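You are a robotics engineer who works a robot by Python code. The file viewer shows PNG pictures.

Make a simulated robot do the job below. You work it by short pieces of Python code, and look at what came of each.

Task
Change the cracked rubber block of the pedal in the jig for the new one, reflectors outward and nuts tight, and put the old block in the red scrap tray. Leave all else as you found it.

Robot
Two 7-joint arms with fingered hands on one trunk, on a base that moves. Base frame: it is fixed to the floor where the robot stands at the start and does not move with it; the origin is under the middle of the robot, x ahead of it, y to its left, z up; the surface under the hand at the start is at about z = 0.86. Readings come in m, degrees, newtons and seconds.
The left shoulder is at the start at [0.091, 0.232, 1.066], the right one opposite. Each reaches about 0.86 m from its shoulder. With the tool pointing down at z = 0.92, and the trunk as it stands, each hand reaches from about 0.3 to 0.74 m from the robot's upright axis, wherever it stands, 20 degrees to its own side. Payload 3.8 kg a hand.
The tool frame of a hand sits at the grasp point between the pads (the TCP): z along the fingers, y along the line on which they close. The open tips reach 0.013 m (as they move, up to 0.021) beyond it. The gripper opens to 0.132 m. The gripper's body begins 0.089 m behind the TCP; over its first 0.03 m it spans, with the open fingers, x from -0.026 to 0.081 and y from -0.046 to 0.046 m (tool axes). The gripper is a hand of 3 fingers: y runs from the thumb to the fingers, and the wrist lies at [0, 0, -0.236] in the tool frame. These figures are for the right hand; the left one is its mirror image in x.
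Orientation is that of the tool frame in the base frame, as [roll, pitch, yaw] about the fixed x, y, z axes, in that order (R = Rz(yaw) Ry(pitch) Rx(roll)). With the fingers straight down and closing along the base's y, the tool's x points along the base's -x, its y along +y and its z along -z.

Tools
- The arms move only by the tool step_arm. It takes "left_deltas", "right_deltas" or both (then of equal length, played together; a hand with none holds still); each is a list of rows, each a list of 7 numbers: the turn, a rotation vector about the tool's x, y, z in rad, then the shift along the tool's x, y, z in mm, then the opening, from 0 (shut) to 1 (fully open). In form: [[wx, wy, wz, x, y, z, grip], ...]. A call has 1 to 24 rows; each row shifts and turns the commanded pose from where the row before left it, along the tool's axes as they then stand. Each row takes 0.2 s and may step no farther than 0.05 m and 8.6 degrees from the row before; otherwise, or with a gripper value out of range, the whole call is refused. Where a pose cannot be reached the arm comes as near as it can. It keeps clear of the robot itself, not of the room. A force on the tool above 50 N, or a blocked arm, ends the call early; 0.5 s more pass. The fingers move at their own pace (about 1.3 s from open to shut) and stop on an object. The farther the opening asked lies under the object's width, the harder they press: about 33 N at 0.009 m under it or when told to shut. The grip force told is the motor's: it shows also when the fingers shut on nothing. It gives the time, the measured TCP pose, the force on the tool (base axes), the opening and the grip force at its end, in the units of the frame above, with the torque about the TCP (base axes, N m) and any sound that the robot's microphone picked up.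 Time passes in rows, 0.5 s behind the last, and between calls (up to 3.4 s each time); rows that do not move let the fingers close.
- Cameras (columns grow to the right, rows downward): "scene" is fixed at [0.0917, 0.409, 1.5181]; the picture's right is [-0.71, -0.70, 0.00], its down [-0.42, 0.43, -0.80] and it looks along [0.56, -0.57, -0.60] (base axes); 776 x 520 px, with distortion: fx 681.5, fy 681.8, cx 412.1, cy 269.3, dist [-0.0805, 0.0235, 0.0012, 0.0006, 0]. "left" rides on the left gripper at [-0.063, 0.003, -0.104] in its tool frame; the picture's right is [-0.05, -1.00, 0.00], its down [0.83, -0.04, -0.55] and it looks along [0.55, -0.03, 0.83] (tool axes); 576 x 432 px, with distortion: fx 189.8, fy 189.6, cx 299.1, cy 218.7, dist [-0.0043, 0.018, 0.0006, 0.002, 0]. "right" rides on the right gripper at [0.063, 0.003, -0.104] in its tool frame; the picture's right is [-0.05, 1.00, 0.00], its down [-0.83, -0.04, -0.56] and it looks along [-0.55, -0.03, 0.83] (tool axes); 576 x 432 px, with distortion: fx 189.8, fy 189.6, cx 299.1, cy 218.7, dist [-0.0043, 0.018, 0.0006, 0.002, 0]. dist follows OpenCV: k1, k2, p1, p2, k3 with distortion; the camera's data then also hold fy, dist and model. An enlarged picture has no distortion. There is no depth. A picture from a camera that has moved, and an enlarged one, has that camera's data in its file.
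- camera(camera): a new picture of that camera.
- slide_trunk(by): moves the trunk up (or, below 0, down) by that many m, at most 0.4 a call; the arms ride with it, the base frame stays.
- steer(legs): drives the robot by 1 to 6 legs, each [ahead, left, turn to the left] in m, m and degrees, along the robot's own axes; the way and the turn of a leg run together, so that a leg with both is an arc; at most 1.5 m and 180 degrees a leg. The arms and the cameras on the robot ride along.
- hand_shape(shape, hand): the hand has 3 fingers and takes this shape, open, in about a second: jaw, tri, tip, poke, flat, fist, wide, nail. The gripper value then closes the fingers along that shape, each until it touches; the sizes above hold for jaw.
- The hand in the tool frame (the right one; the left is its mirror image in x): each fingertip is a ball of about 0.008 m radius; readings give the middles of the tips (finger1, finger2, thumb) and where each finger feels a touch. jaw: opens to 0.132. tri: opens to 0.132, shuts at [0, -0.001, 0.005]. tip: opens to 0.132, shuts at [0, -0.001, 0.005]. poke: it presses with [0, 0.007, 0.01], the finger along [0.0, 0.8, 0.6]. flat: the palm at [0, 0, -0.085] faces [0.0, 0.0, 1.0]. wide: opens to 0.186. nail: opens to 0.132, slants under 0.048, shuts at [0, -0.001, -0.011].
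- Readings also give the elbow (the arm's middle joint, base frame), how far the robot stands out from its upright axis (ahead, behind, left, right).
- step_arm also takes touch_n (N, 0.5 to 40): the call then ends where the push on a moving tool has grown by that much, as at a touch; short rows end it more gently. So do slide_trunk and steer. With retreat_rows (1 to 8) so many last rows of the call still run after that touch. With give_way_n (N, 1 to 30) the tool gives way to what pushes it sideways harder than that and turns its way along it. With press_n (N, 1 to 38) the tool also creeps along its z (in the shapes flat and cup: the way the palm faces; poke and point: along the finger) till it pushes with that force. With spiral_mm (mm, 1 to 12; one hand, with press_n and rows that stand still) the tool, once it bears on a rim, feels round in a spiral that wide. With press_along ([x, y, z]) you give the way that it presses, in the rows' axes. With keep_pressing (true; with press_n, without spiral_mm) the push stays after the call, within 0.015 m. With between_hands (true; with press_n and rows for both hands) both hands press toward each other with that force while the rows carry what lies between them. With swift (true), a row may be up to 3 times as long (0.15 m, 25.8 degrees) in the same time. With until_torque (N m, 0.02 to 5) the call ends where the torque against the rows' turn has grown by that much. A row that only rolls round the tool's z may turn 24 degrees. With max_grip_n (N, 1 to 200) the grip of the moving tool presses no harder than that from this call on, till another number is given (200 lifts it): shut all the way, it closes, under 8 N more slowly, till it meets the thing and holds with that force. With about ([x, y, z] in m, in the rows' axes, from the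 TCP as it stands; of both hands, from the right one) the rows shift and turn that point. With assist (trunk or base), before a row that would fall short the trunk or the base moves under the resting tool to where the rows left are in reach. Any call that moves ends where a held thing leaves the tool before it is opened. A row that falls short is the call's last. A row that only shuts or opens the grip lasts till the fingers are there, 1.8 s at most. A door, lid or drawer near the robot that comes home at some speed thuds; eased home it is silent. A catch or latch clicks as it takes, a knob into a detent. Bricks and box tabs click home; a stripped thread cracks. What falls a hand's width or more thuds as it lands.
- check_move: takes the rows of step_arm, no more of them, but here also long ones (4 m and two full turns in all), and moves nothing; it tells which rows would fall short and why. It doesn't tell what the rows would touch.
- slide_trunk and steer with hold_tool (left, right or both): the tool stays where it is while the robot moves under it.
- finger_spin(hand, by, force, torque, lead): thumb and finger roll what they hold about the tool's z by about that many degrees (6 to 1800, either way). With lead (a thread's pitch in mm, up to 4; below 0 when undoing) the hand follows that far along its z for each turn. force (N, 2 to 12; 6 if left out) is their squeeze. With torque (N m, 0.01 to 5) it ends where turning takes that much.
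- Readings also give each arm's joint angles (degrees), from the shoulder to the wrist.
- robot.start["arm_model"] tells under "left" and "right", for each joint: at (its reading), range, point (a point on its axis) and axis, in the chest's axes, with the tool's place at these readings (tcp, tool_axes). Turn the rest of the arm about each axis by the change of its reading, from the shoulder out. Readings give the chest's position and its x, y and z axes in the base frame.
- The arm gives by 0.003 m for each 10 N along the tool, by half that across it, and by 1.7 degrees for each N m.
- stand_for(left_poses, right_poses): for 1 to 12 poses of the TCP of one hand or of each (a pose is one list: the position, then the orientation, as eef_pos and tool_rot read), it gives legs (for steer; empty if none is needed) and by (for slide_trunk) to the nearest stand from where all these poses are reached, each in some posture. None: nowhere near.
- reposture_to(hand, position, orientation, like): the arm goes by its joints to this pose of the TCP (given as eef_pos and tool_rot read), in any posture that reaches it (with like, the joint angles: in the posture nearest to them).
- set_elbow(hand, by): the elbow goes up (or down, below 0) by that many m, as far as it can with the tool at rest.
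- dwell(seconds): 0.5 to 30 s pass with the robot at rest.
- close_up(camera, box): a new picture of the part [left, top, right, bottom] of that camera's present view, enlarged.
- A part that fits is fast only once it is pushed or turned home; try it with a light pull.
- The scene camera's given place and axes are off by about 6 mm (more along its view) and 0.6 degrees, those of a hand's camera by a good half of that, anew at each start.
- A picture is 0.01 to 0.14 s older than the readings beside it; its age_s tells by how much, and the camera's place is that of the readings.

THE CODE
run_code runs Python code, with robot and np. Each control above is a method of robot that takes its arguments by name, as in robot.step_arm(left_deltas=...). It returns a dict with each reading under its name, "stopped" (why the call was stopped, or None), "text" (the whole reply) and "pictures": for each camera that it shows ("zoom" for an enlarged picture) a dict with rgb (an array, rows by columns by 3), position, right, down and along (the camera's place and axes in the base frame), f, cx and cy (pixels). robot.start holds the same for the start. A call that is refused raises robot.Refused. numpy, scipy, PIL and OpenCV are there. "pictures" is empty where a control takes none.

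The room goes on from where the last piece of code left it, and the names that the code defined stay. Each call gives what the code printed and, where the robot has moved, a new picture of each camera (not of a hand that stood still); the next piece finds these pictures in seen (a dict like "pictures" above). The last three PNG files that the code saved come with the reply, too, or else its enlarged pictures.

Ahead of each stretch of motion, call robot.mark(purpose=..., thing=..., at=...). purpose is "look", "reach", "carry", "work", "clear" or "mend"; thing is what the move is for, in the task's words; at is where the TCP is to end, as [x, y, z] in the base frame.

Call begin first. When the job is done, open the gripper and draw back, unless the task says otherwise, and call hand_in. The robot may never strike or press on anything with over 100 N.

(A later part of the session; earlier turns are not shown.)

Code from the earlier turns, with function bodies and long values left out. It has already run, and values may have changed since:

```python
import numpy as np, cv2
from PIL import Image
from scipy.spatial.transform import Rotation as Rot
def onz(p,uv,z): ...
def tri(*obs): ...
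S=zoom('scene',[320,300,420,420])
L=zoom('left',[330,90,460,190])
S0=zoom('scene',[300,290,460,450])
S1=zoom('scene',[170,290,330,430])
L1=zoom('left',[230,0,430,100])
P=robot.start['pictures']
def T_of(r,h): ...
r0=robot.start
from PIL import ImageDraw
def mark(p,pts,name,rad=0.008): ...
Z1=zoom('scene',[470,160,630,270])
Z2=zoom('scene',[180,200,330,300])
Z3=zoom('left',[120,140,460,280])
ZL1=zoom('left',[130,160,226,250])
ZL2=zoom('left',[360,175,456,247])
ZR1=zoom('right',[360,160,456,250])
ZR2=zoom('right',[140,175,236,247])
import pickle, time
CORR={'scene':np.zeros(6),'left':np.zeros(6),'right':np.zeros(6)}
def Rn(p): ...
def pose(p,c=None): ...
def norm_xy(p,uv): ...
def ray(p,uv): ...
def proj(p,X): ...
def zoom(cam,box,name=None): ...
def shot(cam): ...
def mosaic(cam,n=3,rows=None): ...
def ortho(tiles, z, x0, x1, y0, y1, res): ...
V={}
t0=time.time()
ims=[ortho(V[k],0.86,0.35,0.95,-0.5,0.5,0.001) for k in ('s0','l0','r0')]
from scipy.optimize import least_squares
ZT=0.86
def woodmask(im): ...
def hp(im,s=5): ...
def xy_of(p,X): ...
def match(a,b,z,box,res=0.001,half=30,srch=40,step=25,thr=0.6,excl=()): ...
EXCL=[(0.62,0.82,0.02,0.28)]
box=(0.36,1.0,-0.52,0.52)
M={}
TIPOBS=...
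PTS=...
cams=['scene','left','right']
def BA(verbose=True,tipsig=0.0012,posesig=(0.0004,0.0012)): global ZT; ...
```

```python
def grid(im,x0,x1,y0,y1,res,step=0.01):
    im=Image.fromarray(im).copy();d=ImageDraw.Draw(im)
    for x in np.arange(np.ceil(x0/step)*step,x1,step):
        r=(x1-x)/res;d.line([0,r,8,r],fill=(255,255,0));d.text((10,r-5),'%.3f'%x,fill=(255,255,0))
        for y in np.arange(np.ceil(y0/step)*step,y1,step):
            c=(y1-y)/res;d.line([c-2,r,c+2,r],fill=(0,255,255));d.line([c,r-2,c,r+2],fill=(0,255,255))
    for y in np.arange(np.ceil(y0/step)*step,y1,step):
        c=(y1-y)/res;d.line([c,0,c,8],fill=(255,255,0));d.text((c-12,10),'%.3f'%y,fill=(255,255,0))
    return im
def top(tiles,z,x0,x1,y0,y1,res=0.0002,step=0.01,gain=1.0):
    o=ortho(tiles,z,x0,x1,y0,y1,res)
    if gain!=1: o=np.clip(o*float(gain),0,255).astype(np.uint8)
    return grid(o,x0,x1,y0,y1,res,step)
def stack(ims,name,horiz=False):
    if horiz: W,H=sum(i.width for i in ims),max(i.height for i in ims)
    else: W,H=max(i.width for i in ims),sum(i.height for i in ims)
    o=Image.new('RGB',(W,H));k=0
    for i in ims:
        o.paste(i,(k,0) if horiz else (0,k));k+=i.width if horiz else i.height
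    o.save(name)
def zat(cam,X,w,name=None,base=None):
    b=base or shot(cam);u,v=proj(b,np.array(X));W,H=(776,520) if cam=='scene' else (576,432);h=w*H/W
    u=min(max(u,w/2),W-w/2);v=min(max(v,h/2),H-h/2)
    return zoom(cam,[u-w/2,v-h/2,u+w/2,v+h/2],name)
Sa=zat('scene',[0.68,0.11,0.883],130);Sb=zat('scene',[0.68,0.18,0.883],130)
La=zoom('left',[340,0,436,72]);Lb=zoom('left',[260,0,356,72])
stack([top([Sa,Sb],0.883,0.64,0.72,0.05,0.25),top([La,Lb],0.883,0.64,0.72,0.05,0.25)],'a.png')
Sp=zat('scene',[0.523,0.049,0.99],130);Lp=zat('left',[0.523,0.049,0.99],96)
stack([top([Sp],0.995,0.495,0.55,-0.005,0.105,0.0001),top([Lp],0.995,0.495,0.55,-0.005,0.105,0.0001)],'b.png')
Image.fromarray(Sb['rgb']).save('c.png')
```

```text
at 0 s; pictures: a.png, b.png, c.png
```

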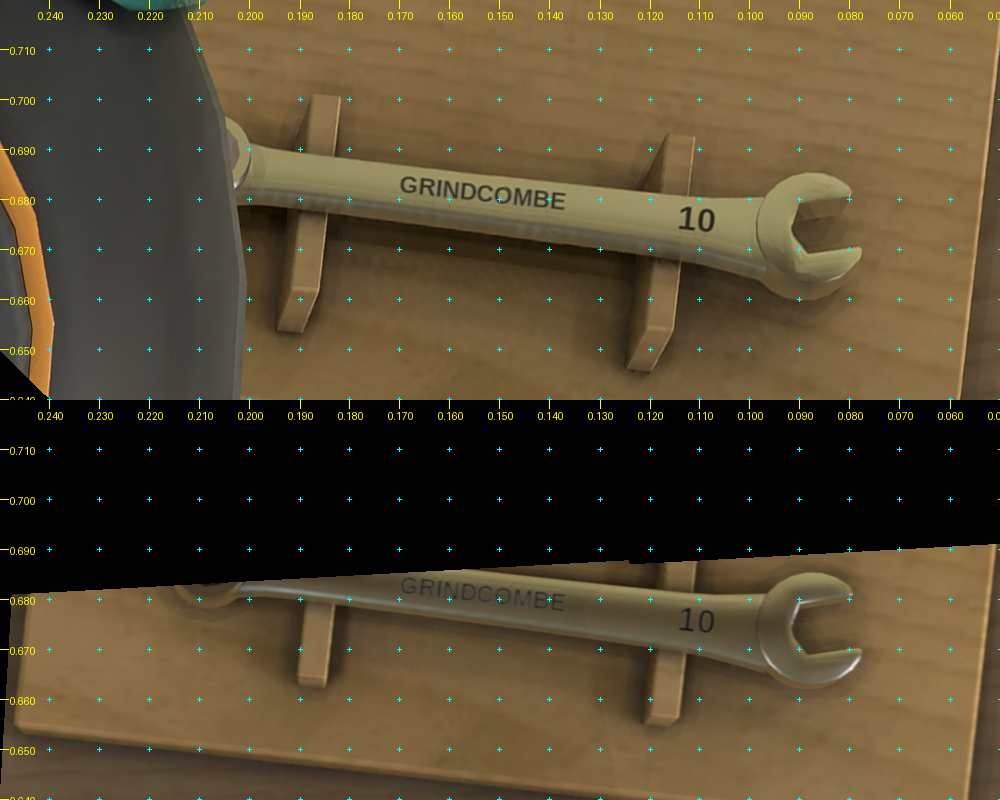

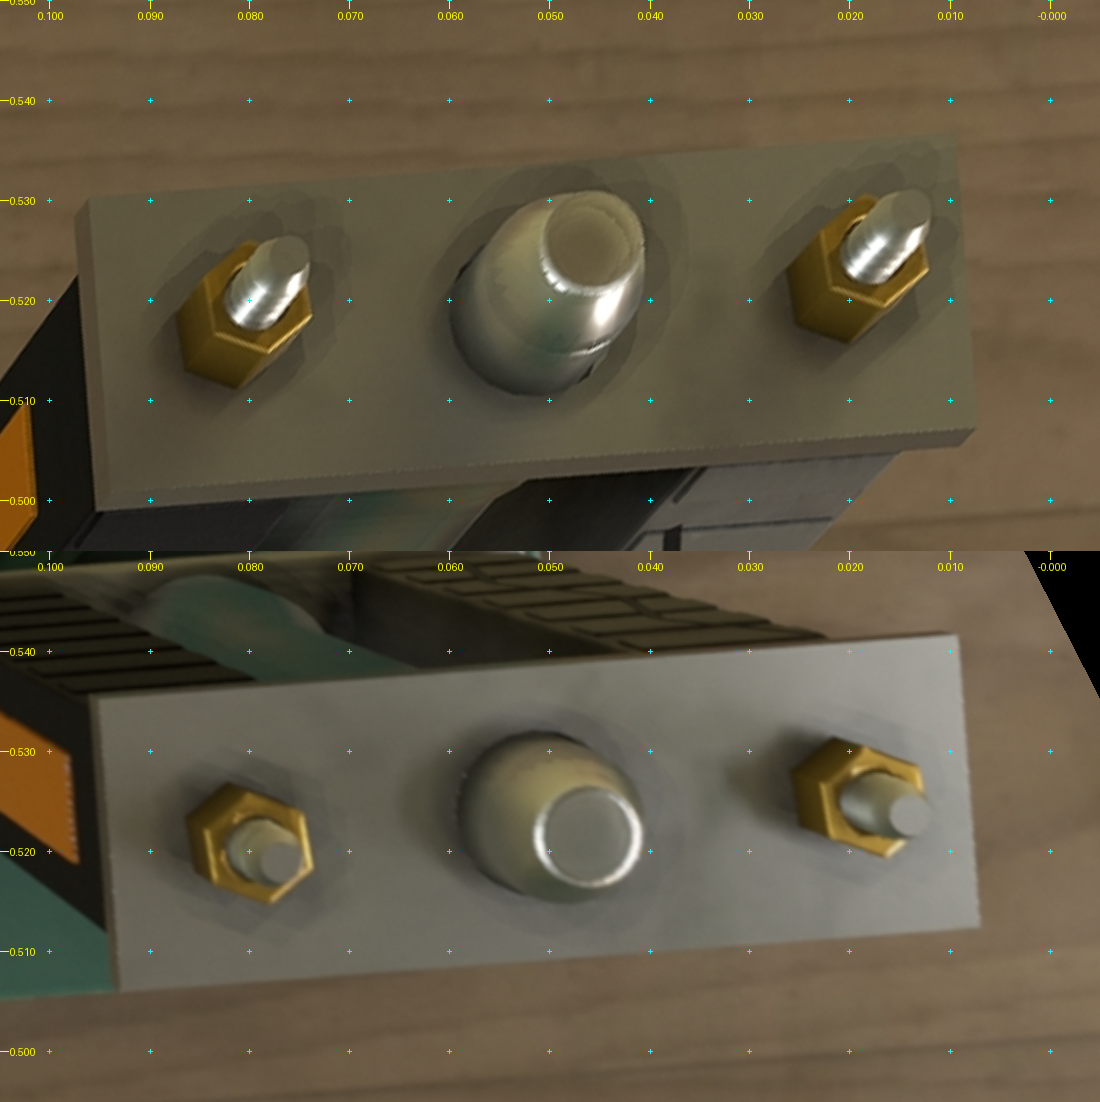

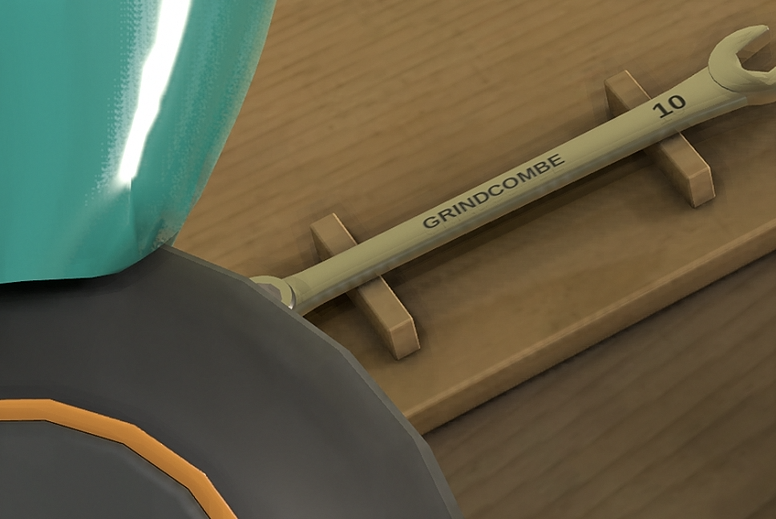

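```python
from scipy.spatial.transform import Slerp
from scipy.ndimage import gaussian_filter1d
LAST={'r':r0};GR={'left':1.0,'right':1.0};LOG=[]
def Rdown(yaw,tilt=0,toward=0):
    R=Rot.from_euler('xyz',[180,0,yaw],degrees=True).as_matrix()
    if tilt:
        ax=np.array([np.sin(np.radians(toward)),-np.cos(np.radians(toward)),0])
        R=Rot.from_rotvec(ax*np.radians(tilt)).as_matrix()@R
    return R
def cur(h): return T_of(LAST['r'],h)
def rows_from(p,R,poses,grips):
    rows=[]
    for (q,Q),g in zip(poses,grips):
        rows.append([float(v) for v in np.r_[Rot.from_matrix(R.T@Q).as_rotvec(),R.T@(q-p)*1e3,np.clip(g,0,1)]]);p,R=q,Q
    return rows
def plan(h,wps,grip=None,v=0.04,w=8.0,n=None,start=None,rnd=0.02,ease=True,gspan=(0,1)):
    p,R=start or cur(h);Ps=[p];Rs=[R]
    for q,Q in wps: Ps.append(np.array(q,float));Rs.append(Rs[-1] if Q is None else Q)
    rr=Rot.from_matrix(np.array(Rs))
    seg=[max(np.linalg.norm(Ps[i+1]-Ps[i])/v,np.degrees((rr[i].inv()*rr[i+1]).magnitude())/w,1e-3) for i in range(len(wps))]
    s=np.r_[0,np.cumsum(seg)];tot=s[-1];sl=Slerp(s,rr)
    ss=np.linspace(0,tot,801);PP=np.stack([np.interp(ss,s,np.array(Ps)[:,k]) for k in range(3)],1)
    if len(wps)>1 and rnd>0:
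        sig=min(rnd/v,min(seg)*0.5)/2/tot*800;pad=400
        E=np.vstack([2*PP[0]-PP[pad:0:-1],PP,2*PP[-1]-PP[-2:-pad-2:-1]]);PP=gaussian_filter1d(E,max(sig,0.5),axis=0)[pad:-pad]
    N=n or int(np.ceil(tot+(1.3 if ease else 0)))
    sp=np.ones(N)
    if ease and N>=3: sp[0]=0.55;sp[-1]=0.4
    if ease and N>=6: sp[-2]=0.8
    t=np.cumsum(sp)/sp.sum()*tot;t[-1]=tot
    poses=[(np.array([np.interp(x,ss,PP[:,k]) for k in range(3)]),sl(min(x,tot)).as_matrix()) for x in t]
    g0=GR[h];g1=g0 if grip is None else grip
    gs=[g0+(g1-g0)*np.clip(((i+1)/N-gspan[0])/max(gspan[1]-gspan[0],1e-6),0,1) for i in range(N)]
    return rows_from(p,R,poses,gs)
def show(r,hs):
    if r.get('stopped'): print('STOPPED',r['stopped'])
    for h in hs:
        print('t',r['t'],h,r[h+'_eef_pos'],r[h+'_tool_rot'],'F',r[h+'_ft_force'],'M',r[h+'_moment'],'w',r[h+'_gripper_width'],'gf',r[h+'_finger_force'])
    ex={k:v for k,v in r.items() if k not in r0 and k!='pictures'}
    if ex: print(ex)
def took(r,hs,quiet=False):
    LAST['r']=r;LOG.append({k:v for k,v in r.items() if k!='pictures'})
    if not quiet: show(r,hs)
    return r
def step(left=None,right=None,quiet=False,**kw):
    a={};hs=[]
    if left is not None: a['left_deltas']=left;hs.append('left')
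    if right is not None: a['right_deltas']=right;hs.append('right')
    r=robot.step_arm(**a,**kw)
    if left is not None: GR['left']=left[-1][6]
    if right is not None: GR['right']=right[-1][6]
    return took(r,hs,quiet)
def go(h,wps,grip=None,pk={},**kw):
    return step(**{h:plan(h,wps,grip,**pk)},**kw)
def chk(h,wps,start=None):
    print(robot.check_move(**{h+'_deltas':plan(h,wps,start=start,v=0.05,w=8.6,ease=False)[:24]})['text'])
def chk_long(h,wps):
    p,R=cur(h);print(robot.check_move(**{h+'_deltas':rows_from(p,R,[(np.array(q),Q) for q,Q in wps],[GR[h]]*len(wps))})['text'])
G=np.array([0.6808,0.158,0.8835])
chk_long('left',[(G+[0,0,0.12],Rdown(84)),(G,Rdown(84)),(G+[0,0,0.15],Rdown(84)),([0.45,0.085,1.02],Rdown(176)),([0.45,0.085,0.995],Rdown(176)),([0.465,0.04,0.995],Rdown(215)),([0.453,0.02,0.995],Rdown(176)),([0.47,-0.03,0.995],Rdown(220))])
```

```text
left hand would fall short: row 3 (row 3: joint 7 at its end (1 is at the shoulder); short by 0.014 m and 0.0 degrees; another posture of the arm reaches the last pose; with assist the robot looks for a place from which the rows are in reach)
left fingertips at the last pose, as now bent (base frame): [[0.433, 0.035, 0.99], [0.415, 0.02, 0.99], [0.52, -0.087, 0.991]]
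at 0 s; pictures: scene
```

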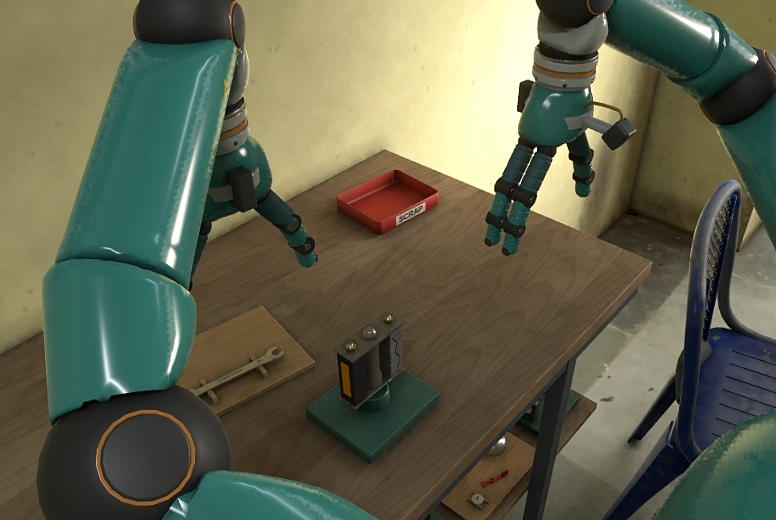

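```python
AM=robot.start['arm_model']
def fk(h,q,r=None,full=False):
    r=r or LAST['r'];m=AM[h];R=np.eye(3);t=np.zeros(3);pts=[]
    for i in range(7):
        a=np.array(m['axis'][i]);p=np.array(m['point'][i]);Q=Rot.from_rotvec(a/np.linalg.norm(a)*np.radians(q[i]-m['at'][i])).as_matrix()
        pts.append(R@p+t);t=R@(p-Q@p)+t;R=R@Q
    C=np.array(r['chest axes']).T;c=np.array(r['chest position'])
    out=(c+C@(R@np.array(m['tcp'])+t),C@R@np.array(m['tool_axes']).T)
    return out+([c+C@p for p in pts],) if full else out
print(fk('left',AM['left']['at']),fk('right',AM['right']['at']))
def ik(h,p,R,q0,r=None,w=1e-4):
    rg=np.array(AM[h]['range']);q0=np.clip(np.array(q0,float),rg[:,0]+.1,rg[:,1]-.1)
    def f(q):
        a,B=fk(h,q,r);return np.r_[a-p,0.3*Rot.from_matrix(B@R.T).as_rotvec(),w*(q-q0)/57]
    s=least_squares(f,q0,bounds=(rg[:,0],rg[:,1]));return s.x.round(0),round(float(np.linalg.norm(s.fun[:6])),4),fk(h,s.x,r,True)[2][3].round(3)
q0=r0['left_joint angles']
for p,y in [(G+[0,0,0.12],84),(G,84),(G+[0,0,0.12],264),(G,264),([0.45,0.085,0.995],176),([0.47,-0.03,0.995],220),([0.45,0.085,0.995],356)]:
    print(p,y,ik('left',np.array(p),Rdown(y),q0))
for dz in (0.06,0.09,0.12):
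    chk_long('left',[([0.60,0.18,1.08],Rdown(135)),(G+[0,0,dz],Rdown(84)),(G,Rdown(84)),(G+[0,0,dz],Rdown(84)),([0.58,0.17,1.02],Rdown(125)),([0.45,0.085,1.02],Rdown(176))])
```

```text
(array([0.5252, 0.196 , 1.1395]), array([[-0.9999, -0.0013,  0.0004],
       [-0.0013,  1.    , -0.0005],
       [-0.0004, -0.0004, -0.9999]])) (array([ 0.4219, -0.1216,  1.1266]), array([[-1.    ,  0.0017,  0.0001],
       [ 0.0017,  1.    ,  0.001 ],
       [-0.0001,  0.001 , -1.    ]]))
[0.6808 0.158  1.0035] 84 (array([ 135.,   34.,  -87.,   23.,  -76.,  104., -167.]), 0.0, array([0.401, 0.226, 1.16 ]))
[0.6808 0.158  0.8835] 84 (array([ 124.,   41.,  -85.,   45.,  -78.,   91., -156.]), 0.0, array([0.409, 0.283, 1.106]))
[0.6808 0.158  1.0035] 264 (array([136.,  34., -91.,  23., -72., 103.,  13.]), 0.0, array([0.4  , 0.225, 1.163]))
[0.6808 0.158  0.8835] 264 (array([127.,  41., -93.,  45., -72.,  89.,  24.]), 0.0, array([0.408, 0.28 , 1.118]))
[0.45, 0.085, 0.995] 176 (array([140.,  61., -82., 106., -63.,  93., -18.]), 0.0, array([0.352, 0.366, 1.202]))
[0.47, -0.03, 0.995] 220 (array([147.,  41., -89.,  87., -60.,  89.,  26.]), 0.0, array([0.372, 0.252, 1.224]))
[0.45, 0.085, 0.995] 356 (array([ 170.,   55., -123.,  105.,  -44.,   72.,  146.]), 0.0, array([0.289, 0.326, 1.305]))
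every row is in reach
left fingertips at the last pose, as now bent (base frame): [[0.469, 0.159, 1.015], [0.445, 0.16, 1.015], [0.446, 0.011, 1.016]]
every row is in reach
left fingertips at the last pose, as now bent (base frame): [[0.469, 0.159, 1.015], [0.445, 0.16, 1.015], [0.446, 0.011, 1.016]]
every row is in reach
left fingertips at the last pose, as now bent (base frame): [[0.469, 0.159, 1.015], [0.445, 0.16, 1.015], [0.446, 0.011, 1.016]]
at 0 s; pictures: scene
```

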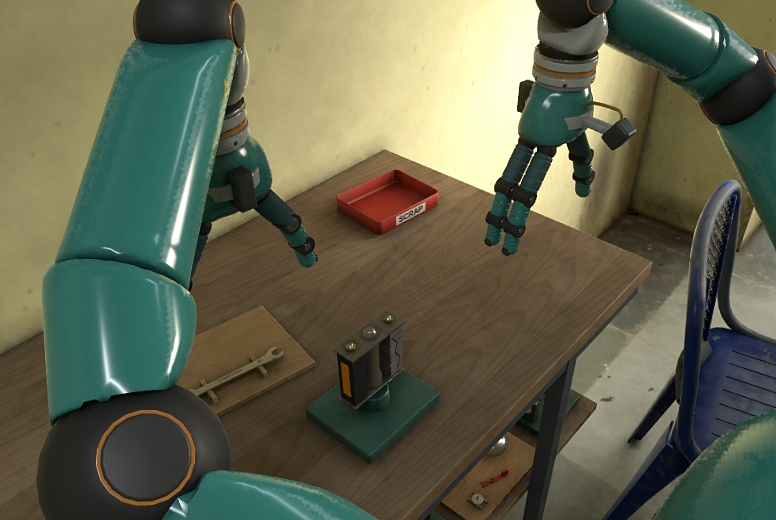

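```python
robot.mark(purpose='reach',thing='spanner',at=[float(v) for v in G])
r=go('left',[(G+[0,0,0.10],Rdown(84))],grip=0.33)
print(r['text'])
```

```text
t 3.3 left [0.6824, 0.1596, 0.9846] [179.7, 0.0, 83.9] F [0.2, 0.1, -0.3] M [-0.04, 0.0, -0.04] w 0.0437 gf 0.1
{"left joints allow a turn about the tool's z of": [10.0, -330.0]}
t: 3.3
left_eef_pos: [0.6824, 0.1596, 0.9846]
left_tool_rot: [179.7, 0.0, 83.9]
left_ft_force: [0.2, 0.1, -0.3]
left_moment: [-0.04, 0.0, -0.04]
left_gripper_width: 0.0437
left_finger_force: 0.1
left_shape: jaw
left_fingertips: [[-0.0126, 0.0309, 0.0053], [0.0118, 0.0307, 0.0048], [-0.0001, -0.0312, 0.0038]]
left_joint angles: [132.9, 36.7, -82.5, 30.0, -79.2, 102.6, -163.1]
left_elbow: [0.406, 0.2461, 1.1507]
right_eef_pos: [0.4222, -0.1212, 1.1275]
right_tool_rot: [180.0, 0.0, 179.9]
right_ft_force: [0.6, 0.0, -0.1]
right_moment: [-0.01, -0.01, 0.04]
right_gripper_width: 0.1321
right_finger_force: 0.0
right_shape: jaw
right_fingertips: [[0.0112, 0.0734, 0.0043], [-0.0119, 0.0737, 0.0051], [0.0004, -0.0751, 0.0041]]
right_joint angles: [143.1, 62.1, -63.0, 95.8, 123.1, -115.4, -13.2]
right_elbow: [0.3362, -0.3703, 1.2244]
left joints allow a turn about the tool's z of: [10.0, -330.0]
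trunk travel left (down, up): [-0.35, 0.132]
robot x, y, heading: [-0.0004, 0.0029, 0.1]
stands out: [0.75, 0.28, 0.314, 0.443]
chest position: [0.0474, -0.0003, 1.0486]
chest axes: [[0.873, 0.0, -0.4877], [0.0, 1.0, -0.0001], [0.4877, 0.0001, 0.873]]
at 3 s; pictures: scene, left
```

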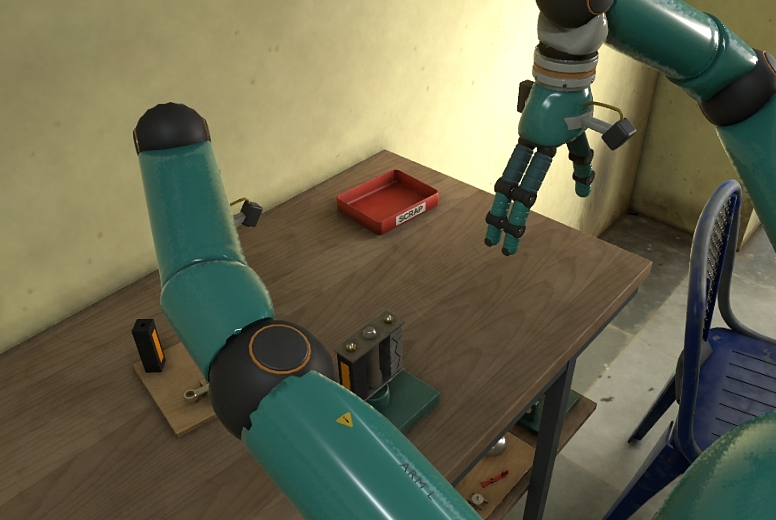

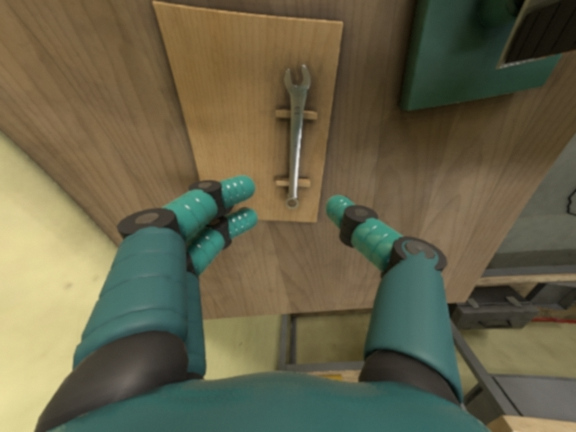

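```python
r1=r
V['l1']=mosaic('left',3,[0,1]);V['s1']=mosaic('scene',2)
for a,b in (('s0','l1'),('l0','l1'),('s1','l1'),('r0','l1'),('s1','l0'),('s1','r0')):
    bx=box if 'l1' in (a,b) else (0.36,1.0,0.1,0.52)
    M[a,b]=match(a,b,ZT,bx,excl=EXCL,srch=6,thr=0.6,half=22,step=20);d=np.array([m[6]-m[5] for m in M[a,b]]);print(a,b,len(d),np.median(d,0) if len(d) else '',d.std(0) if len(d) else '')
SN=zoom('scene',[100,300,230,440],'c.png')
l1=shot('left')
La1=zoom('left',[250,50,346,122]);Lb1=zoom('left',[246,115,366,215])
stack([top([La1,Lb1],0.883,0.64,0.72,0.05,0.25),top([Sa,Sb],0.883,0.64,0.72,0.05,0.25)],'a.png')
p,R=T_of(r1,'left');tp=[p+R@np.array(t) for t in r1['left_fingertips']]
ZL3=zoom('left',[200,150,380,260]);mark(ZL3,tp,'b.png')
```

```text
s0 l1 4 [-0.0009  0.0008  0.    ] [0.0003 0.0002 0.    ]
l0 l1 61 [-0.0008  0.0008  0.    ] [0.0003 0.0004 0.    ]
s1 l1 41 [-0.0006  0.0006  0.    ] [0.0003 0.0012 0.    ]
r0 l1 77 [-0.      0.0012  0.    ] [0.0005 0.0013 0.    ]
s1 l0 15 [-0.0004  0.      0.    ] [0.0002 0.0002 0.    ]
s1 r0 21 [-0.0009 -0.0007  0.    ] [0.0001 0.0003 0.    ]
at 3 s; pictures: c.png, a.png, b.png
```

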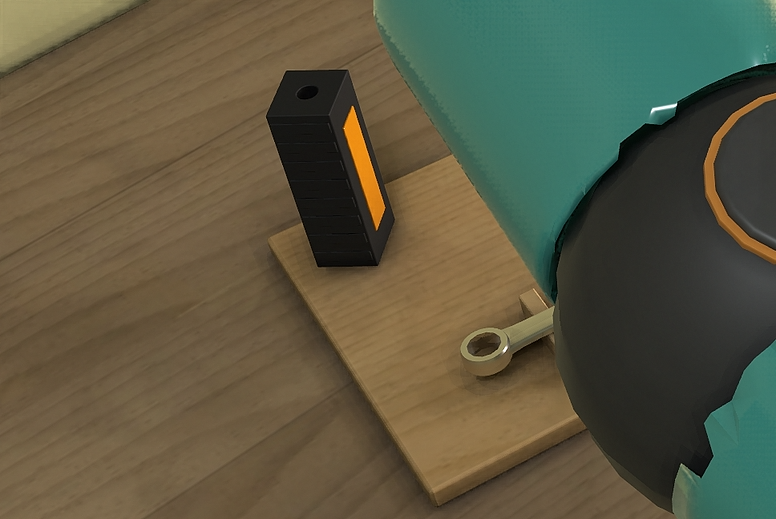

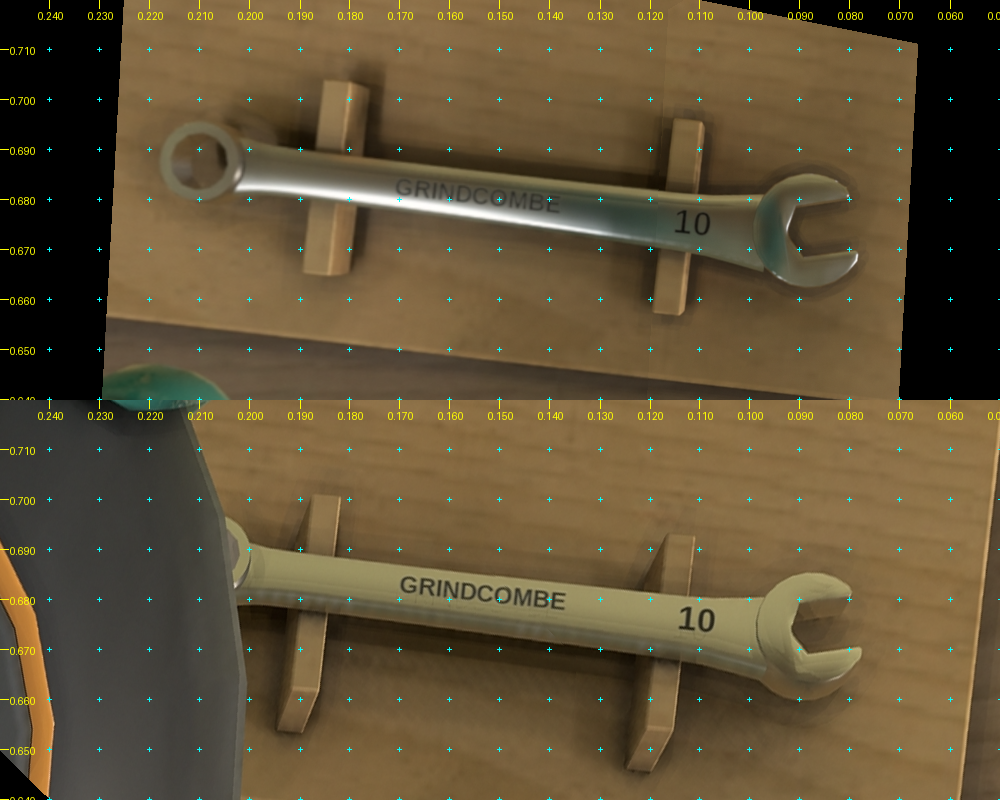

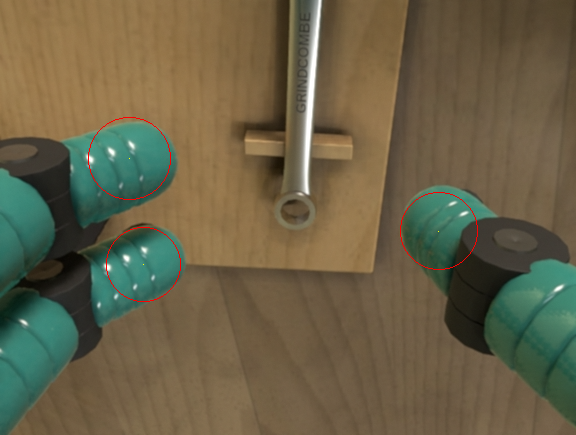

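```python
def back(tiles,z,x1,y1,res,px):
    X=np.array([x1-px[1]*res,y1-px[0]*res,z]);p=tiles
    return (p,tuple(proj(p,X)))
PTS['ten']=[back(Sa,0.883,0.72,0.25,0.0002,(697,219.5)),back(La,0.883,0.72,0.25,0.0002,(697,221.5)),back(La1,0.883,0.72,0.25,0.0002,(692.5,223))]
PTS['G']=[back(Sb,0.883,0.72,0.25,0.0002,(408,185)),back(Lb,0.883,0.72,0.25,0.0002,(409,186)),back(Lb1,0.883,0.72,0.25,0.0002,(403.5,187))]
PTS['rest1']=[back(Sa,0.883,0.72,0.25,0.0002,(672,328)),back(La,0.883,0.72,0.25,0.0002,(672,319)),back(La1,0.883,0.72,0.25,0.0002,(681,315))]
PTS['rest2']=[back(Sb,0.883,0.72,0.25,0.0002,(318,290)),back(Lb,0.883,0.72,0.25,0.0002,(326,278)),back(Lb1,0.883,0.72,0.25,0.0002,(331,275))]
PTS['tipA']=[back(Sa,0.883,0.72,0.25,0.0002,(861,250)),back(La,0.883,0.72,0.25,0.0002,(861,251)),back(La1,0.883,0.72,0.25,0.0002,(857,253))]
PTS.pop('jigFL')
TIPOBS+=[(ZL3,(133,164),r1,'left',0),(ZL3,(147,263),r1,'left',1),(ZL3,(440,226),r1,'left',2)]
BA()
for n,ob in PTS.items(): print(n,*tri(*ob))
for uv in [(266,121),(330,115),(347,70),(286,70),(307,92)]: print(uv,onz(SN,uv,0.868+0.07))
for uv in [(318,266),(378,265),(395,218)]: print(uv,onz(SN,uv,0.868))
stack([top([La1,Lb1],0.882,0.64,0.72,0.05,0.25)],'a.png')
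```

```text
scene [-0.77 -0.36 -0.3 ] [ -1.    2.9 -10.9] sd [0.03 0.12 0.08] [1.6 1.4 1.7]
left [0.07 0.17 0.13] [5.7 0.5 1. ] sd [0.06 0.09 0.12] [0.4 1.  1.4]
right [-0.03 -0.11  0.16] [ 0.9  1.1 -2.2] sd [0.07 0.11 0.13] [0.8 1.  1.5]
z 0.8611854597141964 0.0017841276811729708 tip [0.0002 0.0008]
match [0.05, 0.05, 0.03, 0.08, 0.03, 0.06, 0.06, 0.04, 0.07]
pts {'studL': 0.42, 'studR': 0.12, 'dome': 0.25, 'plNL': 0.27, 'plFL': 0.17, 'plNR': 0.21, 'plFR': 0.12, 'boardNR': 0.32, 'ten': 0.21, 'G': 0.27, 'rest1': 0.6, 'rest2': 0.19, 'tipA': 0.23}
tips [1.7, 0.8, 0.8, 0.6, 0.1, 0.1, 0.7, 0.7, 0.7, 1.5, 1.2, 0.0, 0.9]
pose dev [('scene', 0.0, 0.0), ('left', 0.04, 0.21), ('right', 0.02, 0.3), ('left', 0.03, 0.17)]
studL [0.5206 0.0797 0.9986] [0.0006, 0.0006]
studR [0.5252 0.0174 0.9985] [0.0, 0.0]
dome [0.5228 0.0488 0.9995] [0.0005, 0.0005]
plNL [0.5045 0.0906 0.9891] [0.0002, 0.0002]
plFL [0.5342 0.0935 0.9901] [0.0003, 0.0003]
plNR [0.511  0.0034 0.9901] [0.0001, 0.0001]
plFR [0.5411 0.0057 0.9897] [0.0, 0.0]
boardNR [0.6356 0.0519 0.868 ] [0.0002, 0.0002]
ten [0.6755 0.1111 0.8839] [0.0002, 0.0001, 0.0001]
G [0.6827 0.1686 0.8838] [0.0002, 0.0001, 0.0002]
rest1 [0.657  0.1144 0.8799] [0.0004, 0.0009, 0.0006]
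rest2 [0.6652 0.185  0.8797] [0.0, 0.0, 0.0001]
tipA [0.6696 0.0783 0.8838] [0.0002, 0.0001, 0.0001]
(266, 121) [0.7823 0.2258 0.938 ]
(330, 115) [0.7695 0.2086 0.938 ]
(347, 70) [0.787 0.193 0.938]
(286, 70) [0.8022 0.2083 0.938 ]
(307, 92) [0.7862 0.2086 0.938 ]
(318, 266) [0.7801 0.2258 0.868 ]
(378, 265) [0.7652 0.2101 0.868 ]
(395, 218) [0.7827 0.1938 0.868 ]
at 3 s; pictures: a.png
```

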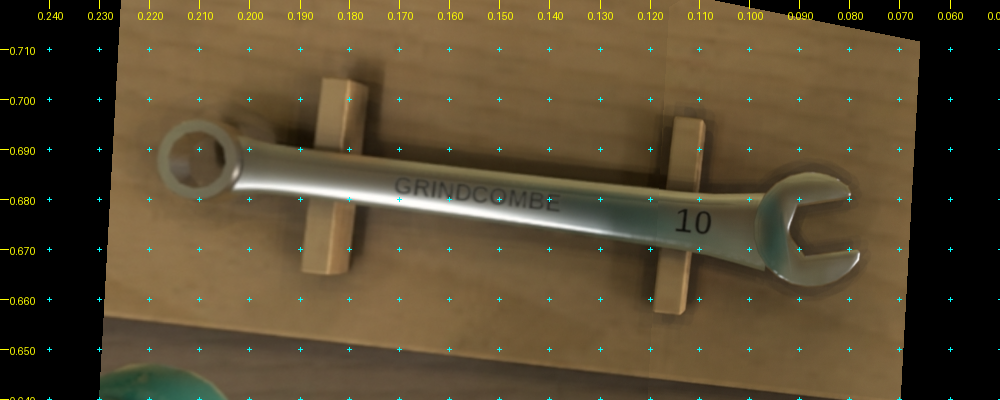

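```python
G=np.array([0.6813,0.157,0.8858])
r=go('left',[(G,Rdown(84))],grip=0.22,pk=dict(v=0.025))
print(r['left_fingertips'])
```

```text
t 5.0 left [0.6813, 0.156, 0.8854] [179.7, 0.2, 84.1] F [0.5, -0.6, -0.1] M [0.01, 0.01, -0.04] w 0.0283 gf 0.0
{"left joints allow a turn about the tool's z of": [10.0, -330.0]}
[[-0.0114, 0.023, 0.005], [0.0118, 0.0233, 0.0054], [0.0, -0.023, 0.0035]]
at 5 s; pictures: scene, left
```

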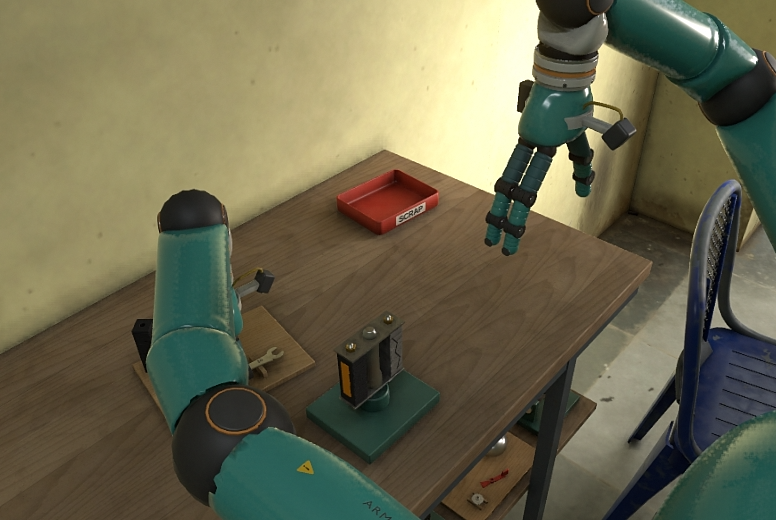

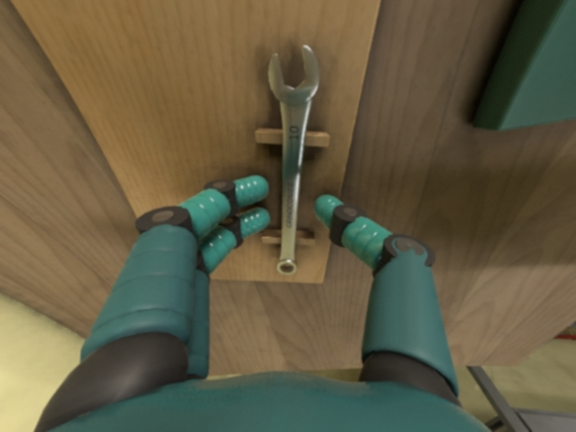

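```python
r2=r
V['l2']=mosaic('left',3,[0,1])
for a,b in (('s0','l2'),('l0','l2'),('s1','l2'),('r0','l2'),('l1','l2')):
    M[a,b]=match(a,b,ZT,box,excl=EXCL,srch=6,thr=0.6,half=18,step=15);d=np.array([m[6]-m[5] for m in M[a,b]]);print(a,b,len(d),np.median(d,0) if len(d) else '',d.std(0) if len(d) else '')
La2=zoom('left',[230,35,370,140]);Lb2=zoom('left',[210,120,380,250])
stack([top([La2,Lb2],0.883,0.64,0.72,0.05,0.25)],'a.png')
p,R=T_of(r2,'left');tp=[p+R@np.array(t) for t in r2['left_fingertips']]
mark(Lb2,tp,'b.png')
```

```text
s0 l2 2 [0.0006 0.0009 0.    ] [0.     0.0002 0.    ]
l0 l2 16 [ 0.0012 -0.0001  0.    ] [0.0003 0.0007 0.    ]
s1 l2 3 [-0.0013  0.0002  0.    ] [0.0011 0.0007 0.    ]
r0 l2 13 [0.0016 0.0004 0.    ] [0.0002 0.0007 0.    ]
l1 l2 21 [0.0014 0.0001 0.    ] [0.0012 0.0009 0.    ]
at 5 s; pictures: a.png, b.png
```

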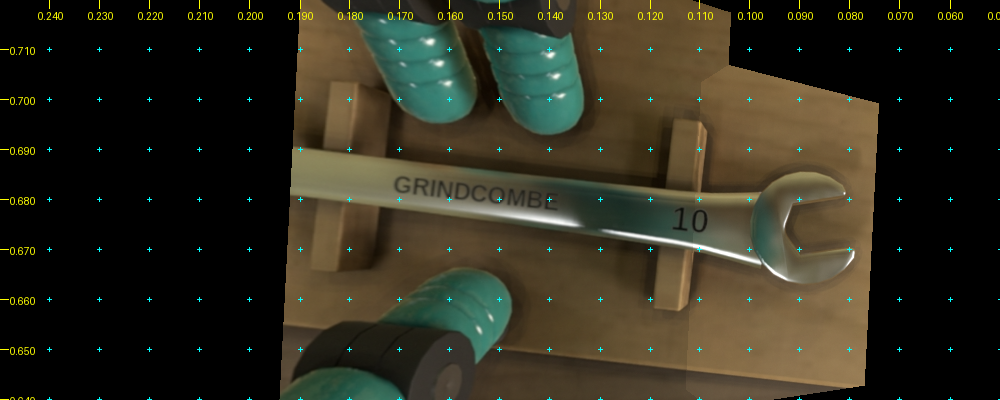

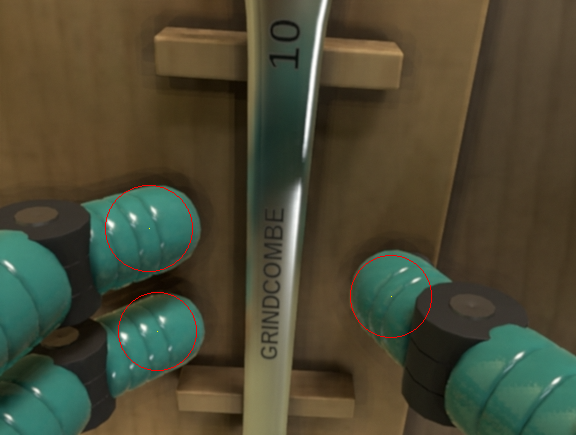

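```python
PTS['ten'].append(back(Lb2,0.883,0.72,0.25,0.0002,(690,220)))
PTS['G'].append(back(Lb2,0.883,0.72,0.25,0.0002,(402,185)))
PTS['tipA'].append(back(La2,0.883,0.72,0.25,0.0002,(854,253)))
M.pop(('s1','l2'));M.pop(('s0','l2'))
BA()
for n in ('ten','G','tipA','studL','studR'): print(n,*tri(*PTS[n]))
def still(g,n=1): return [[0,0,0,0,0,0,g] for _ in range(n)]
r=step(left=still(0.0,2))
print(r['text'])
```

```text
scene [-0.78 -0.4  -0.33] [ -0.5   3.  -12.1] sd [0.03 0.12 0.08] [1.5 1.4 1.6]
left [0.07 0.2  0.1 ] [5.4 0.4 0.8] sd [0.06 0.09 0.12] [0.4 1.  1.4]
right [-0.03 -0.08  0.12] [ 0.6  1.1 -2.2] sd [0.07 0.1  0.13] [0.7 1.  1.5]
z 0.8605537948249288 0.001745029895035632 tip [0.0002 0.0009]
match [0.05, 0.05, 0.03, 0.08, 0.04, 0.06, 0.07, 0.04, 0.07, 0.05, 0.08, 0.06]
pts {'studL': 0.42, 'studR': 0.12, 'dome': 0.25, 'plNL': 0.27, 'plFL': 0.17, 'plNR': 0.21, 'plFR': 0.11, 'boardNR': 0.32, 'ten': 0.2, 'G': 0.29, 'rest1': 0.6, 'rest2': 0.19, 'tipA': 0.24}
tips [1.8, 0.9, 0.7, 0.6, 0.3, 0.4, 0.7, 0.5, 0.5, 1.4, 1.2, 0.2, 0.9]
pose dev [('scene', 0.0, 0.0), ('left', 0.03, 0.14), ('right', 0.02, 0.26), ('left', 0.04, 0.57), ('left', 0.01, 0.68)]
ten [0.676  0.1114 0.8834] [0.0002, 0.0001, 0.0003, 0.0005]
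G [0.683  0.169  0.8833] [0.0002, 0.0001, 0.0001, 0.0003]
tipA [0.6698 0.0786 0.8833] [0.0001, 0.0002, 0.0004, 0.0005]
studL [0.5207 0.0798 0.9983] [0.0006, 0.0006]
studR [0.5253 0.0174 0.9981] [0.0001, 0.0001]
t 6.9 left [0.6815, 0.1564, 0.8857] [179.7, 0.2, 84.0] F [0.2, 0.0, 0.2] M [-0.01, 0.0, -0.01] w 0.0005 gf 0.1
{'left_mean force': [0.02, 0.02, -0.01], 'right_mean force': [0.03, -0.12, -0.1], "left joints allow a turn about the tool's z of": [10.0, -330.0]}
t: 6.9
left_eef_pos: [0.6815, 0.1564, 0.8857]
left_tool_rot: [179.7, 0.2, 84.0]
left_ft_force: [0.2, 0.0, 0.2]
left_mean force: [0.02, 0.02, -0.01]
left_moment: [-0.01, 0.0, -0.01]
left_gripper_width: 0.0005
left_finger_force: 0.1
left_shape: jaw
left_fingertips: [[-0.0122, 0.0016, 0.002], [0.0119, 0.0006, 0.0027], [0.0002, 0.0003, -0.002]]
left_joint angles: [123.3, 41.5, -82.4, 45.4, -80.3, 92.5, -155.1]
left_elbow: [0.4112, 0.2837, 1.1019]
right_eef_pos: [0.4223, -0.1214, 1.1274]
right_tool_rot: [179.9, 0.0, 179.9]
right_ft_force: [0.0, -0.1, -0.6]
right_mean force: [0.03, -0.12, -0.1]
right_moment: [0.02, 0.01, -0.04]
right_gripper_width: 0.1321
right_finger_force: 0.1
right_shape: jaw
right_fingertips: [[0.0112, 0.0734, 0.0043], [-0.0119, 0.0737, 0.0051], [0.0004, -0.0751, 0.0041]]
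right_joint angles: [143.1, 62.2, -63.0, 95.8, 123.1, -115.4, -13.2]
right_elbow: [0.3362, -0.3703, 1.2244]
left joints allow a turn about the tool's z of: [10.0, -330.0]
trunk travel left (down, up): [-0.35, 0.132]
robot x, y, heading: [-0.0004, 0.0029, 0.1]
stands out: [0.731, 0.28, 0.354, 0.443]
chest position: [0.0476, -0.0004, 1.0486]
chest axes: [[0.873, 0.0, -0.4878], [0.0, 1.0, 0.0], [0.4878, 0.0, 0.873]]
at 7 s; pictures: scene, left
```

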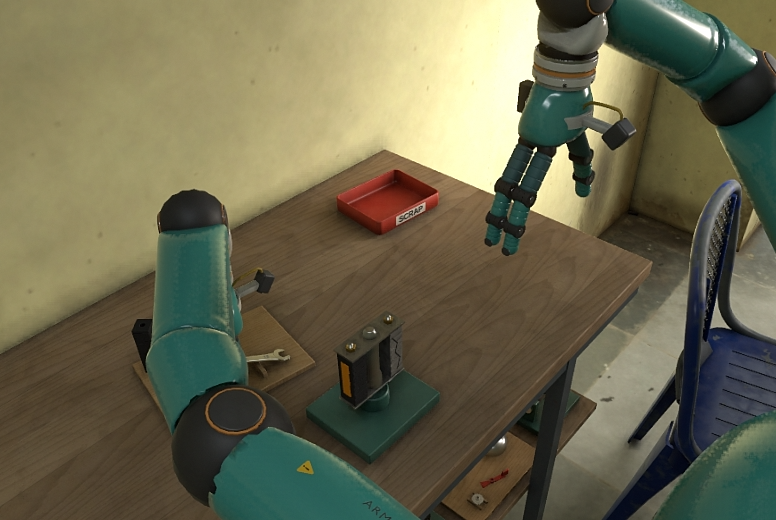

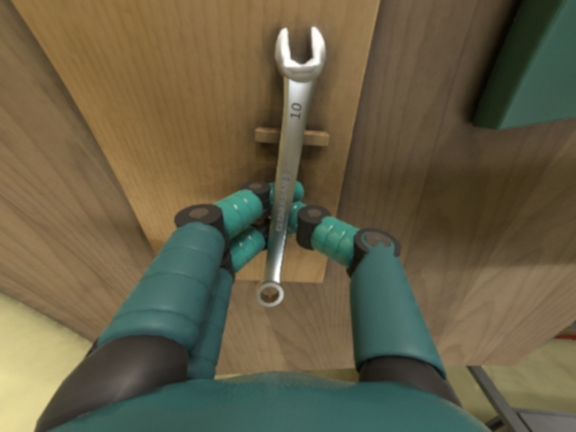

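```python
r3=r
La3=zoom('left',[230,15,370,140]);Lb3=zoom('left',[180,150,400,320],'b.png')
Sa3=zat('scene',[0.68,0.11,0.89],130,'c.png')
Image.fromarray(La3['rgb']).save('a.png')
```

```text
at 7 s; pictures: b.png, c.png, a.png
```

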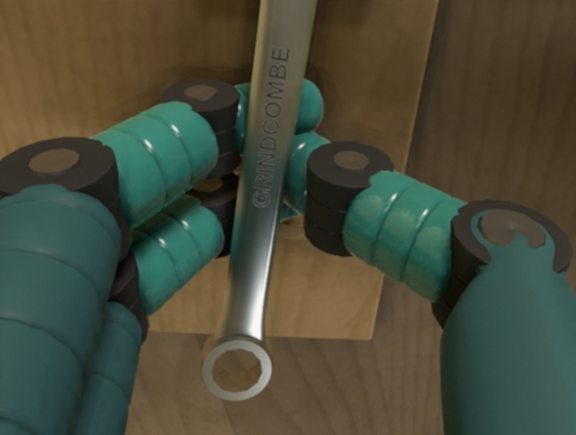

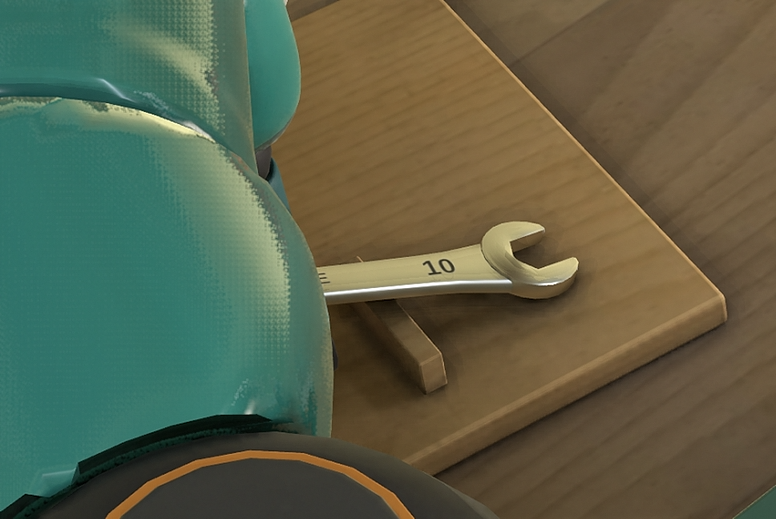

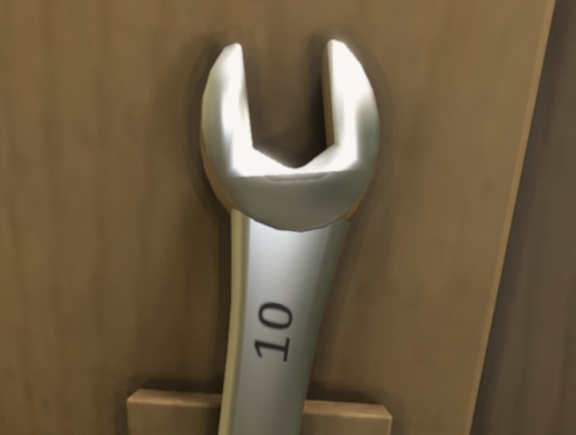

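```python
print(tri((Sa3,(438,266)),(La3,(274,332))),tri((Sa3,(577,260)),(La3,(335,41))))
robot.mark(purpose='mend',thing='spanner',at=[float(v) for v in G])
r=step(left=[[0,0,0,0,0,0,g] for g in (0.026,0.052,0.078,0.104,0.13,0.156,0.19)])
print(r['left_fingertips'])
La4=zoom('left',[230,35,370,140]);Lb4=zoom('left',[190,120,400,300])
stack([top([La4,Lb4],0.8833,0.64,0.72,0.05,0.25)],'a.png')
```

```text
(array([0.6737, 0.102 , 0.8864]), [0.0004, 0.0004]) (array([0.6644, 0.0723, 0.874 ]), [0.0, 0.0])
t 9.8 left [0.6815, 0.1563, 0.8859] [179.7, 0.2, 84.0] F [-1.7, -0.2, 0.2] M [0.0, -0.02, -0.02] w 0.0246 gf 0.1
{'left_mean force': [-0.01, 0.06, -0.04], 'right_mean force': [-0.05, 0.02, -0.09], "left joints allow a turn about the tool's z of": [10.0, -330.0]}
[[-0.0118, 0.0206, 0.0058], [0.0119, 0.0203, 0.0054], [0.0, -0.0222, 0.0042]]
at 10 s; pictures: scene, left, a.png
```

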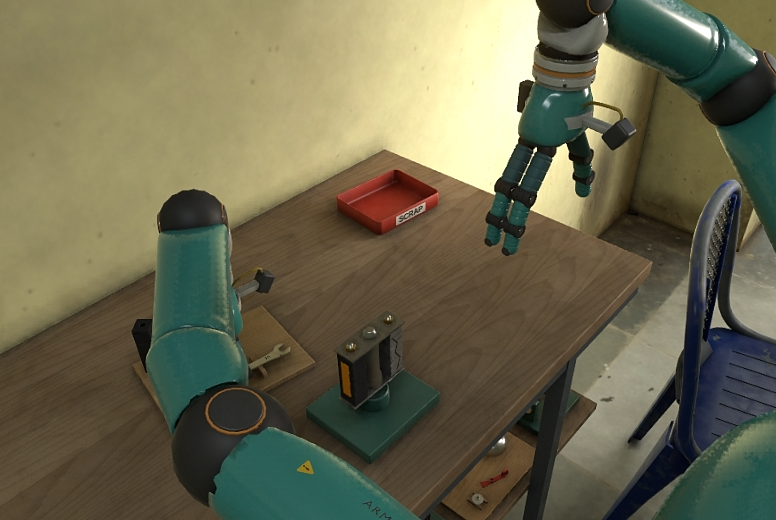

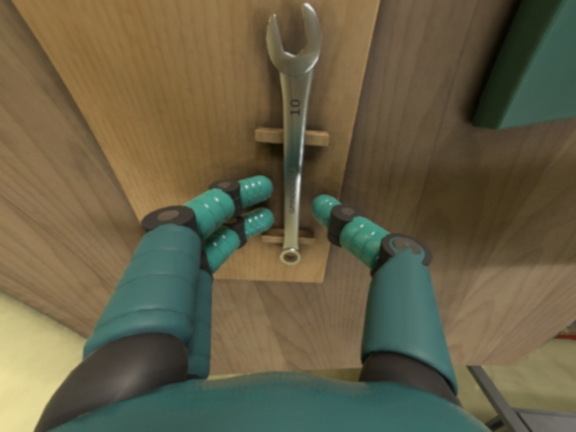

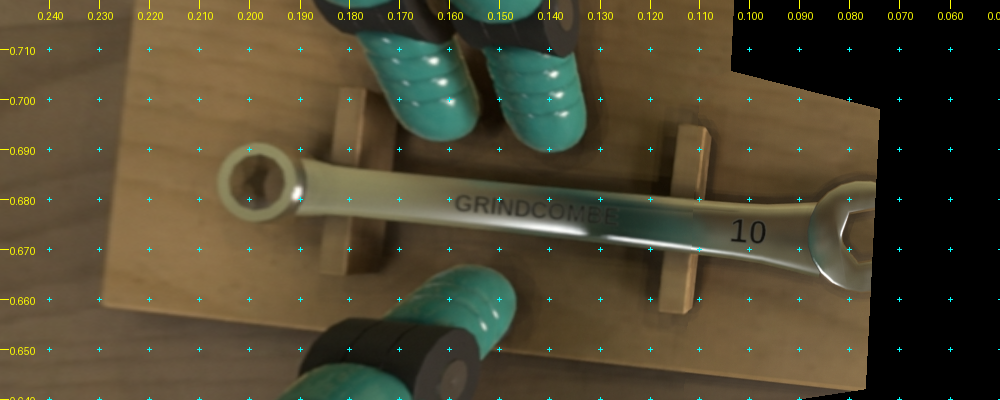

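```python
p,R=cur('left')
r=go('left',[([0.6800,0.1565,0.877],Rdown(85.4))],pk=dict(n=9,ease=False),touch_n=3)
print(r['text'][:900])
```

```text
STOPPED stopped in row 6 (left hand): the force on the tool changed by as much as was asked; the commanded pose now lies on the row's line, as far along as the tool got
t 11.6 left [0.681, 0.156, 0.8833] [-179.9, -0.2, 84.5] F [0.9, 0.0, 0.7] M [-0.01, -0.04, 0.01] w 0.0249 gf 0.1
{'left_touch': [[-0.0134, 0.0199, 0.0146], None, None], "left joints allow a turn about the tool's z of": [10.0, -330.0], 'stopped in row 6 (left hand)': "the force on the tool changed by as much as was asked; the commanded pose now lies on the row's line, as far along as the tool got"}
t: 11.6
left_eef_pos: [0.681, 0.156, 0.8833]
left_tool_rot: [-179.9, -0.2, 84.5]
left_ft_force: [0.9, 0.0, 0.7]
left_moment: [-0.01, -0.04, 0.01]
left_gripper_width: 0.0249
left_finger_force: 0.1
left_shape: jaw
left_fingertips: [[-0.0114, 0.021, 0.0042], [0.0125, 0.0209, 0.0054], [0.0, -0.0222, 0.0042]]
left_touch: [[-0.0134, 0.0199, 0.0146], -, -]
left_joint angles: [123.4, 40.9, -82.6, 44.6, -80.4, 92.8, -154.8]
left_elbow: [0.4085, 0.2804, 1.1015]
right_eef_pos: [0.4222, -0.1215, 1.1274]
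right_tool_rot: [179.9, 0.0, 179.9]
right_ft_force: [-0.1, -0.3, -0.5]
right_moment: [0.02, 0.0, 0.0]
right_gripper_width: 0.1321
right_finger_force: 0.1
right_shape: jaw
right_fingertips: [[0.0112, 0.0734, 0.0043], [-0.0119, 0.0737, 0.0051], [0.0004, -0.0751, 0.0041]]
right_joint angles: [143.1, 62.2, -63.0, 95.8, 123.1, -115.4, -13.2]
right_elbow: [0.3362, -0.3703, 1.2244]
left joints allow a turn
at 12 s; pictures: scene
```

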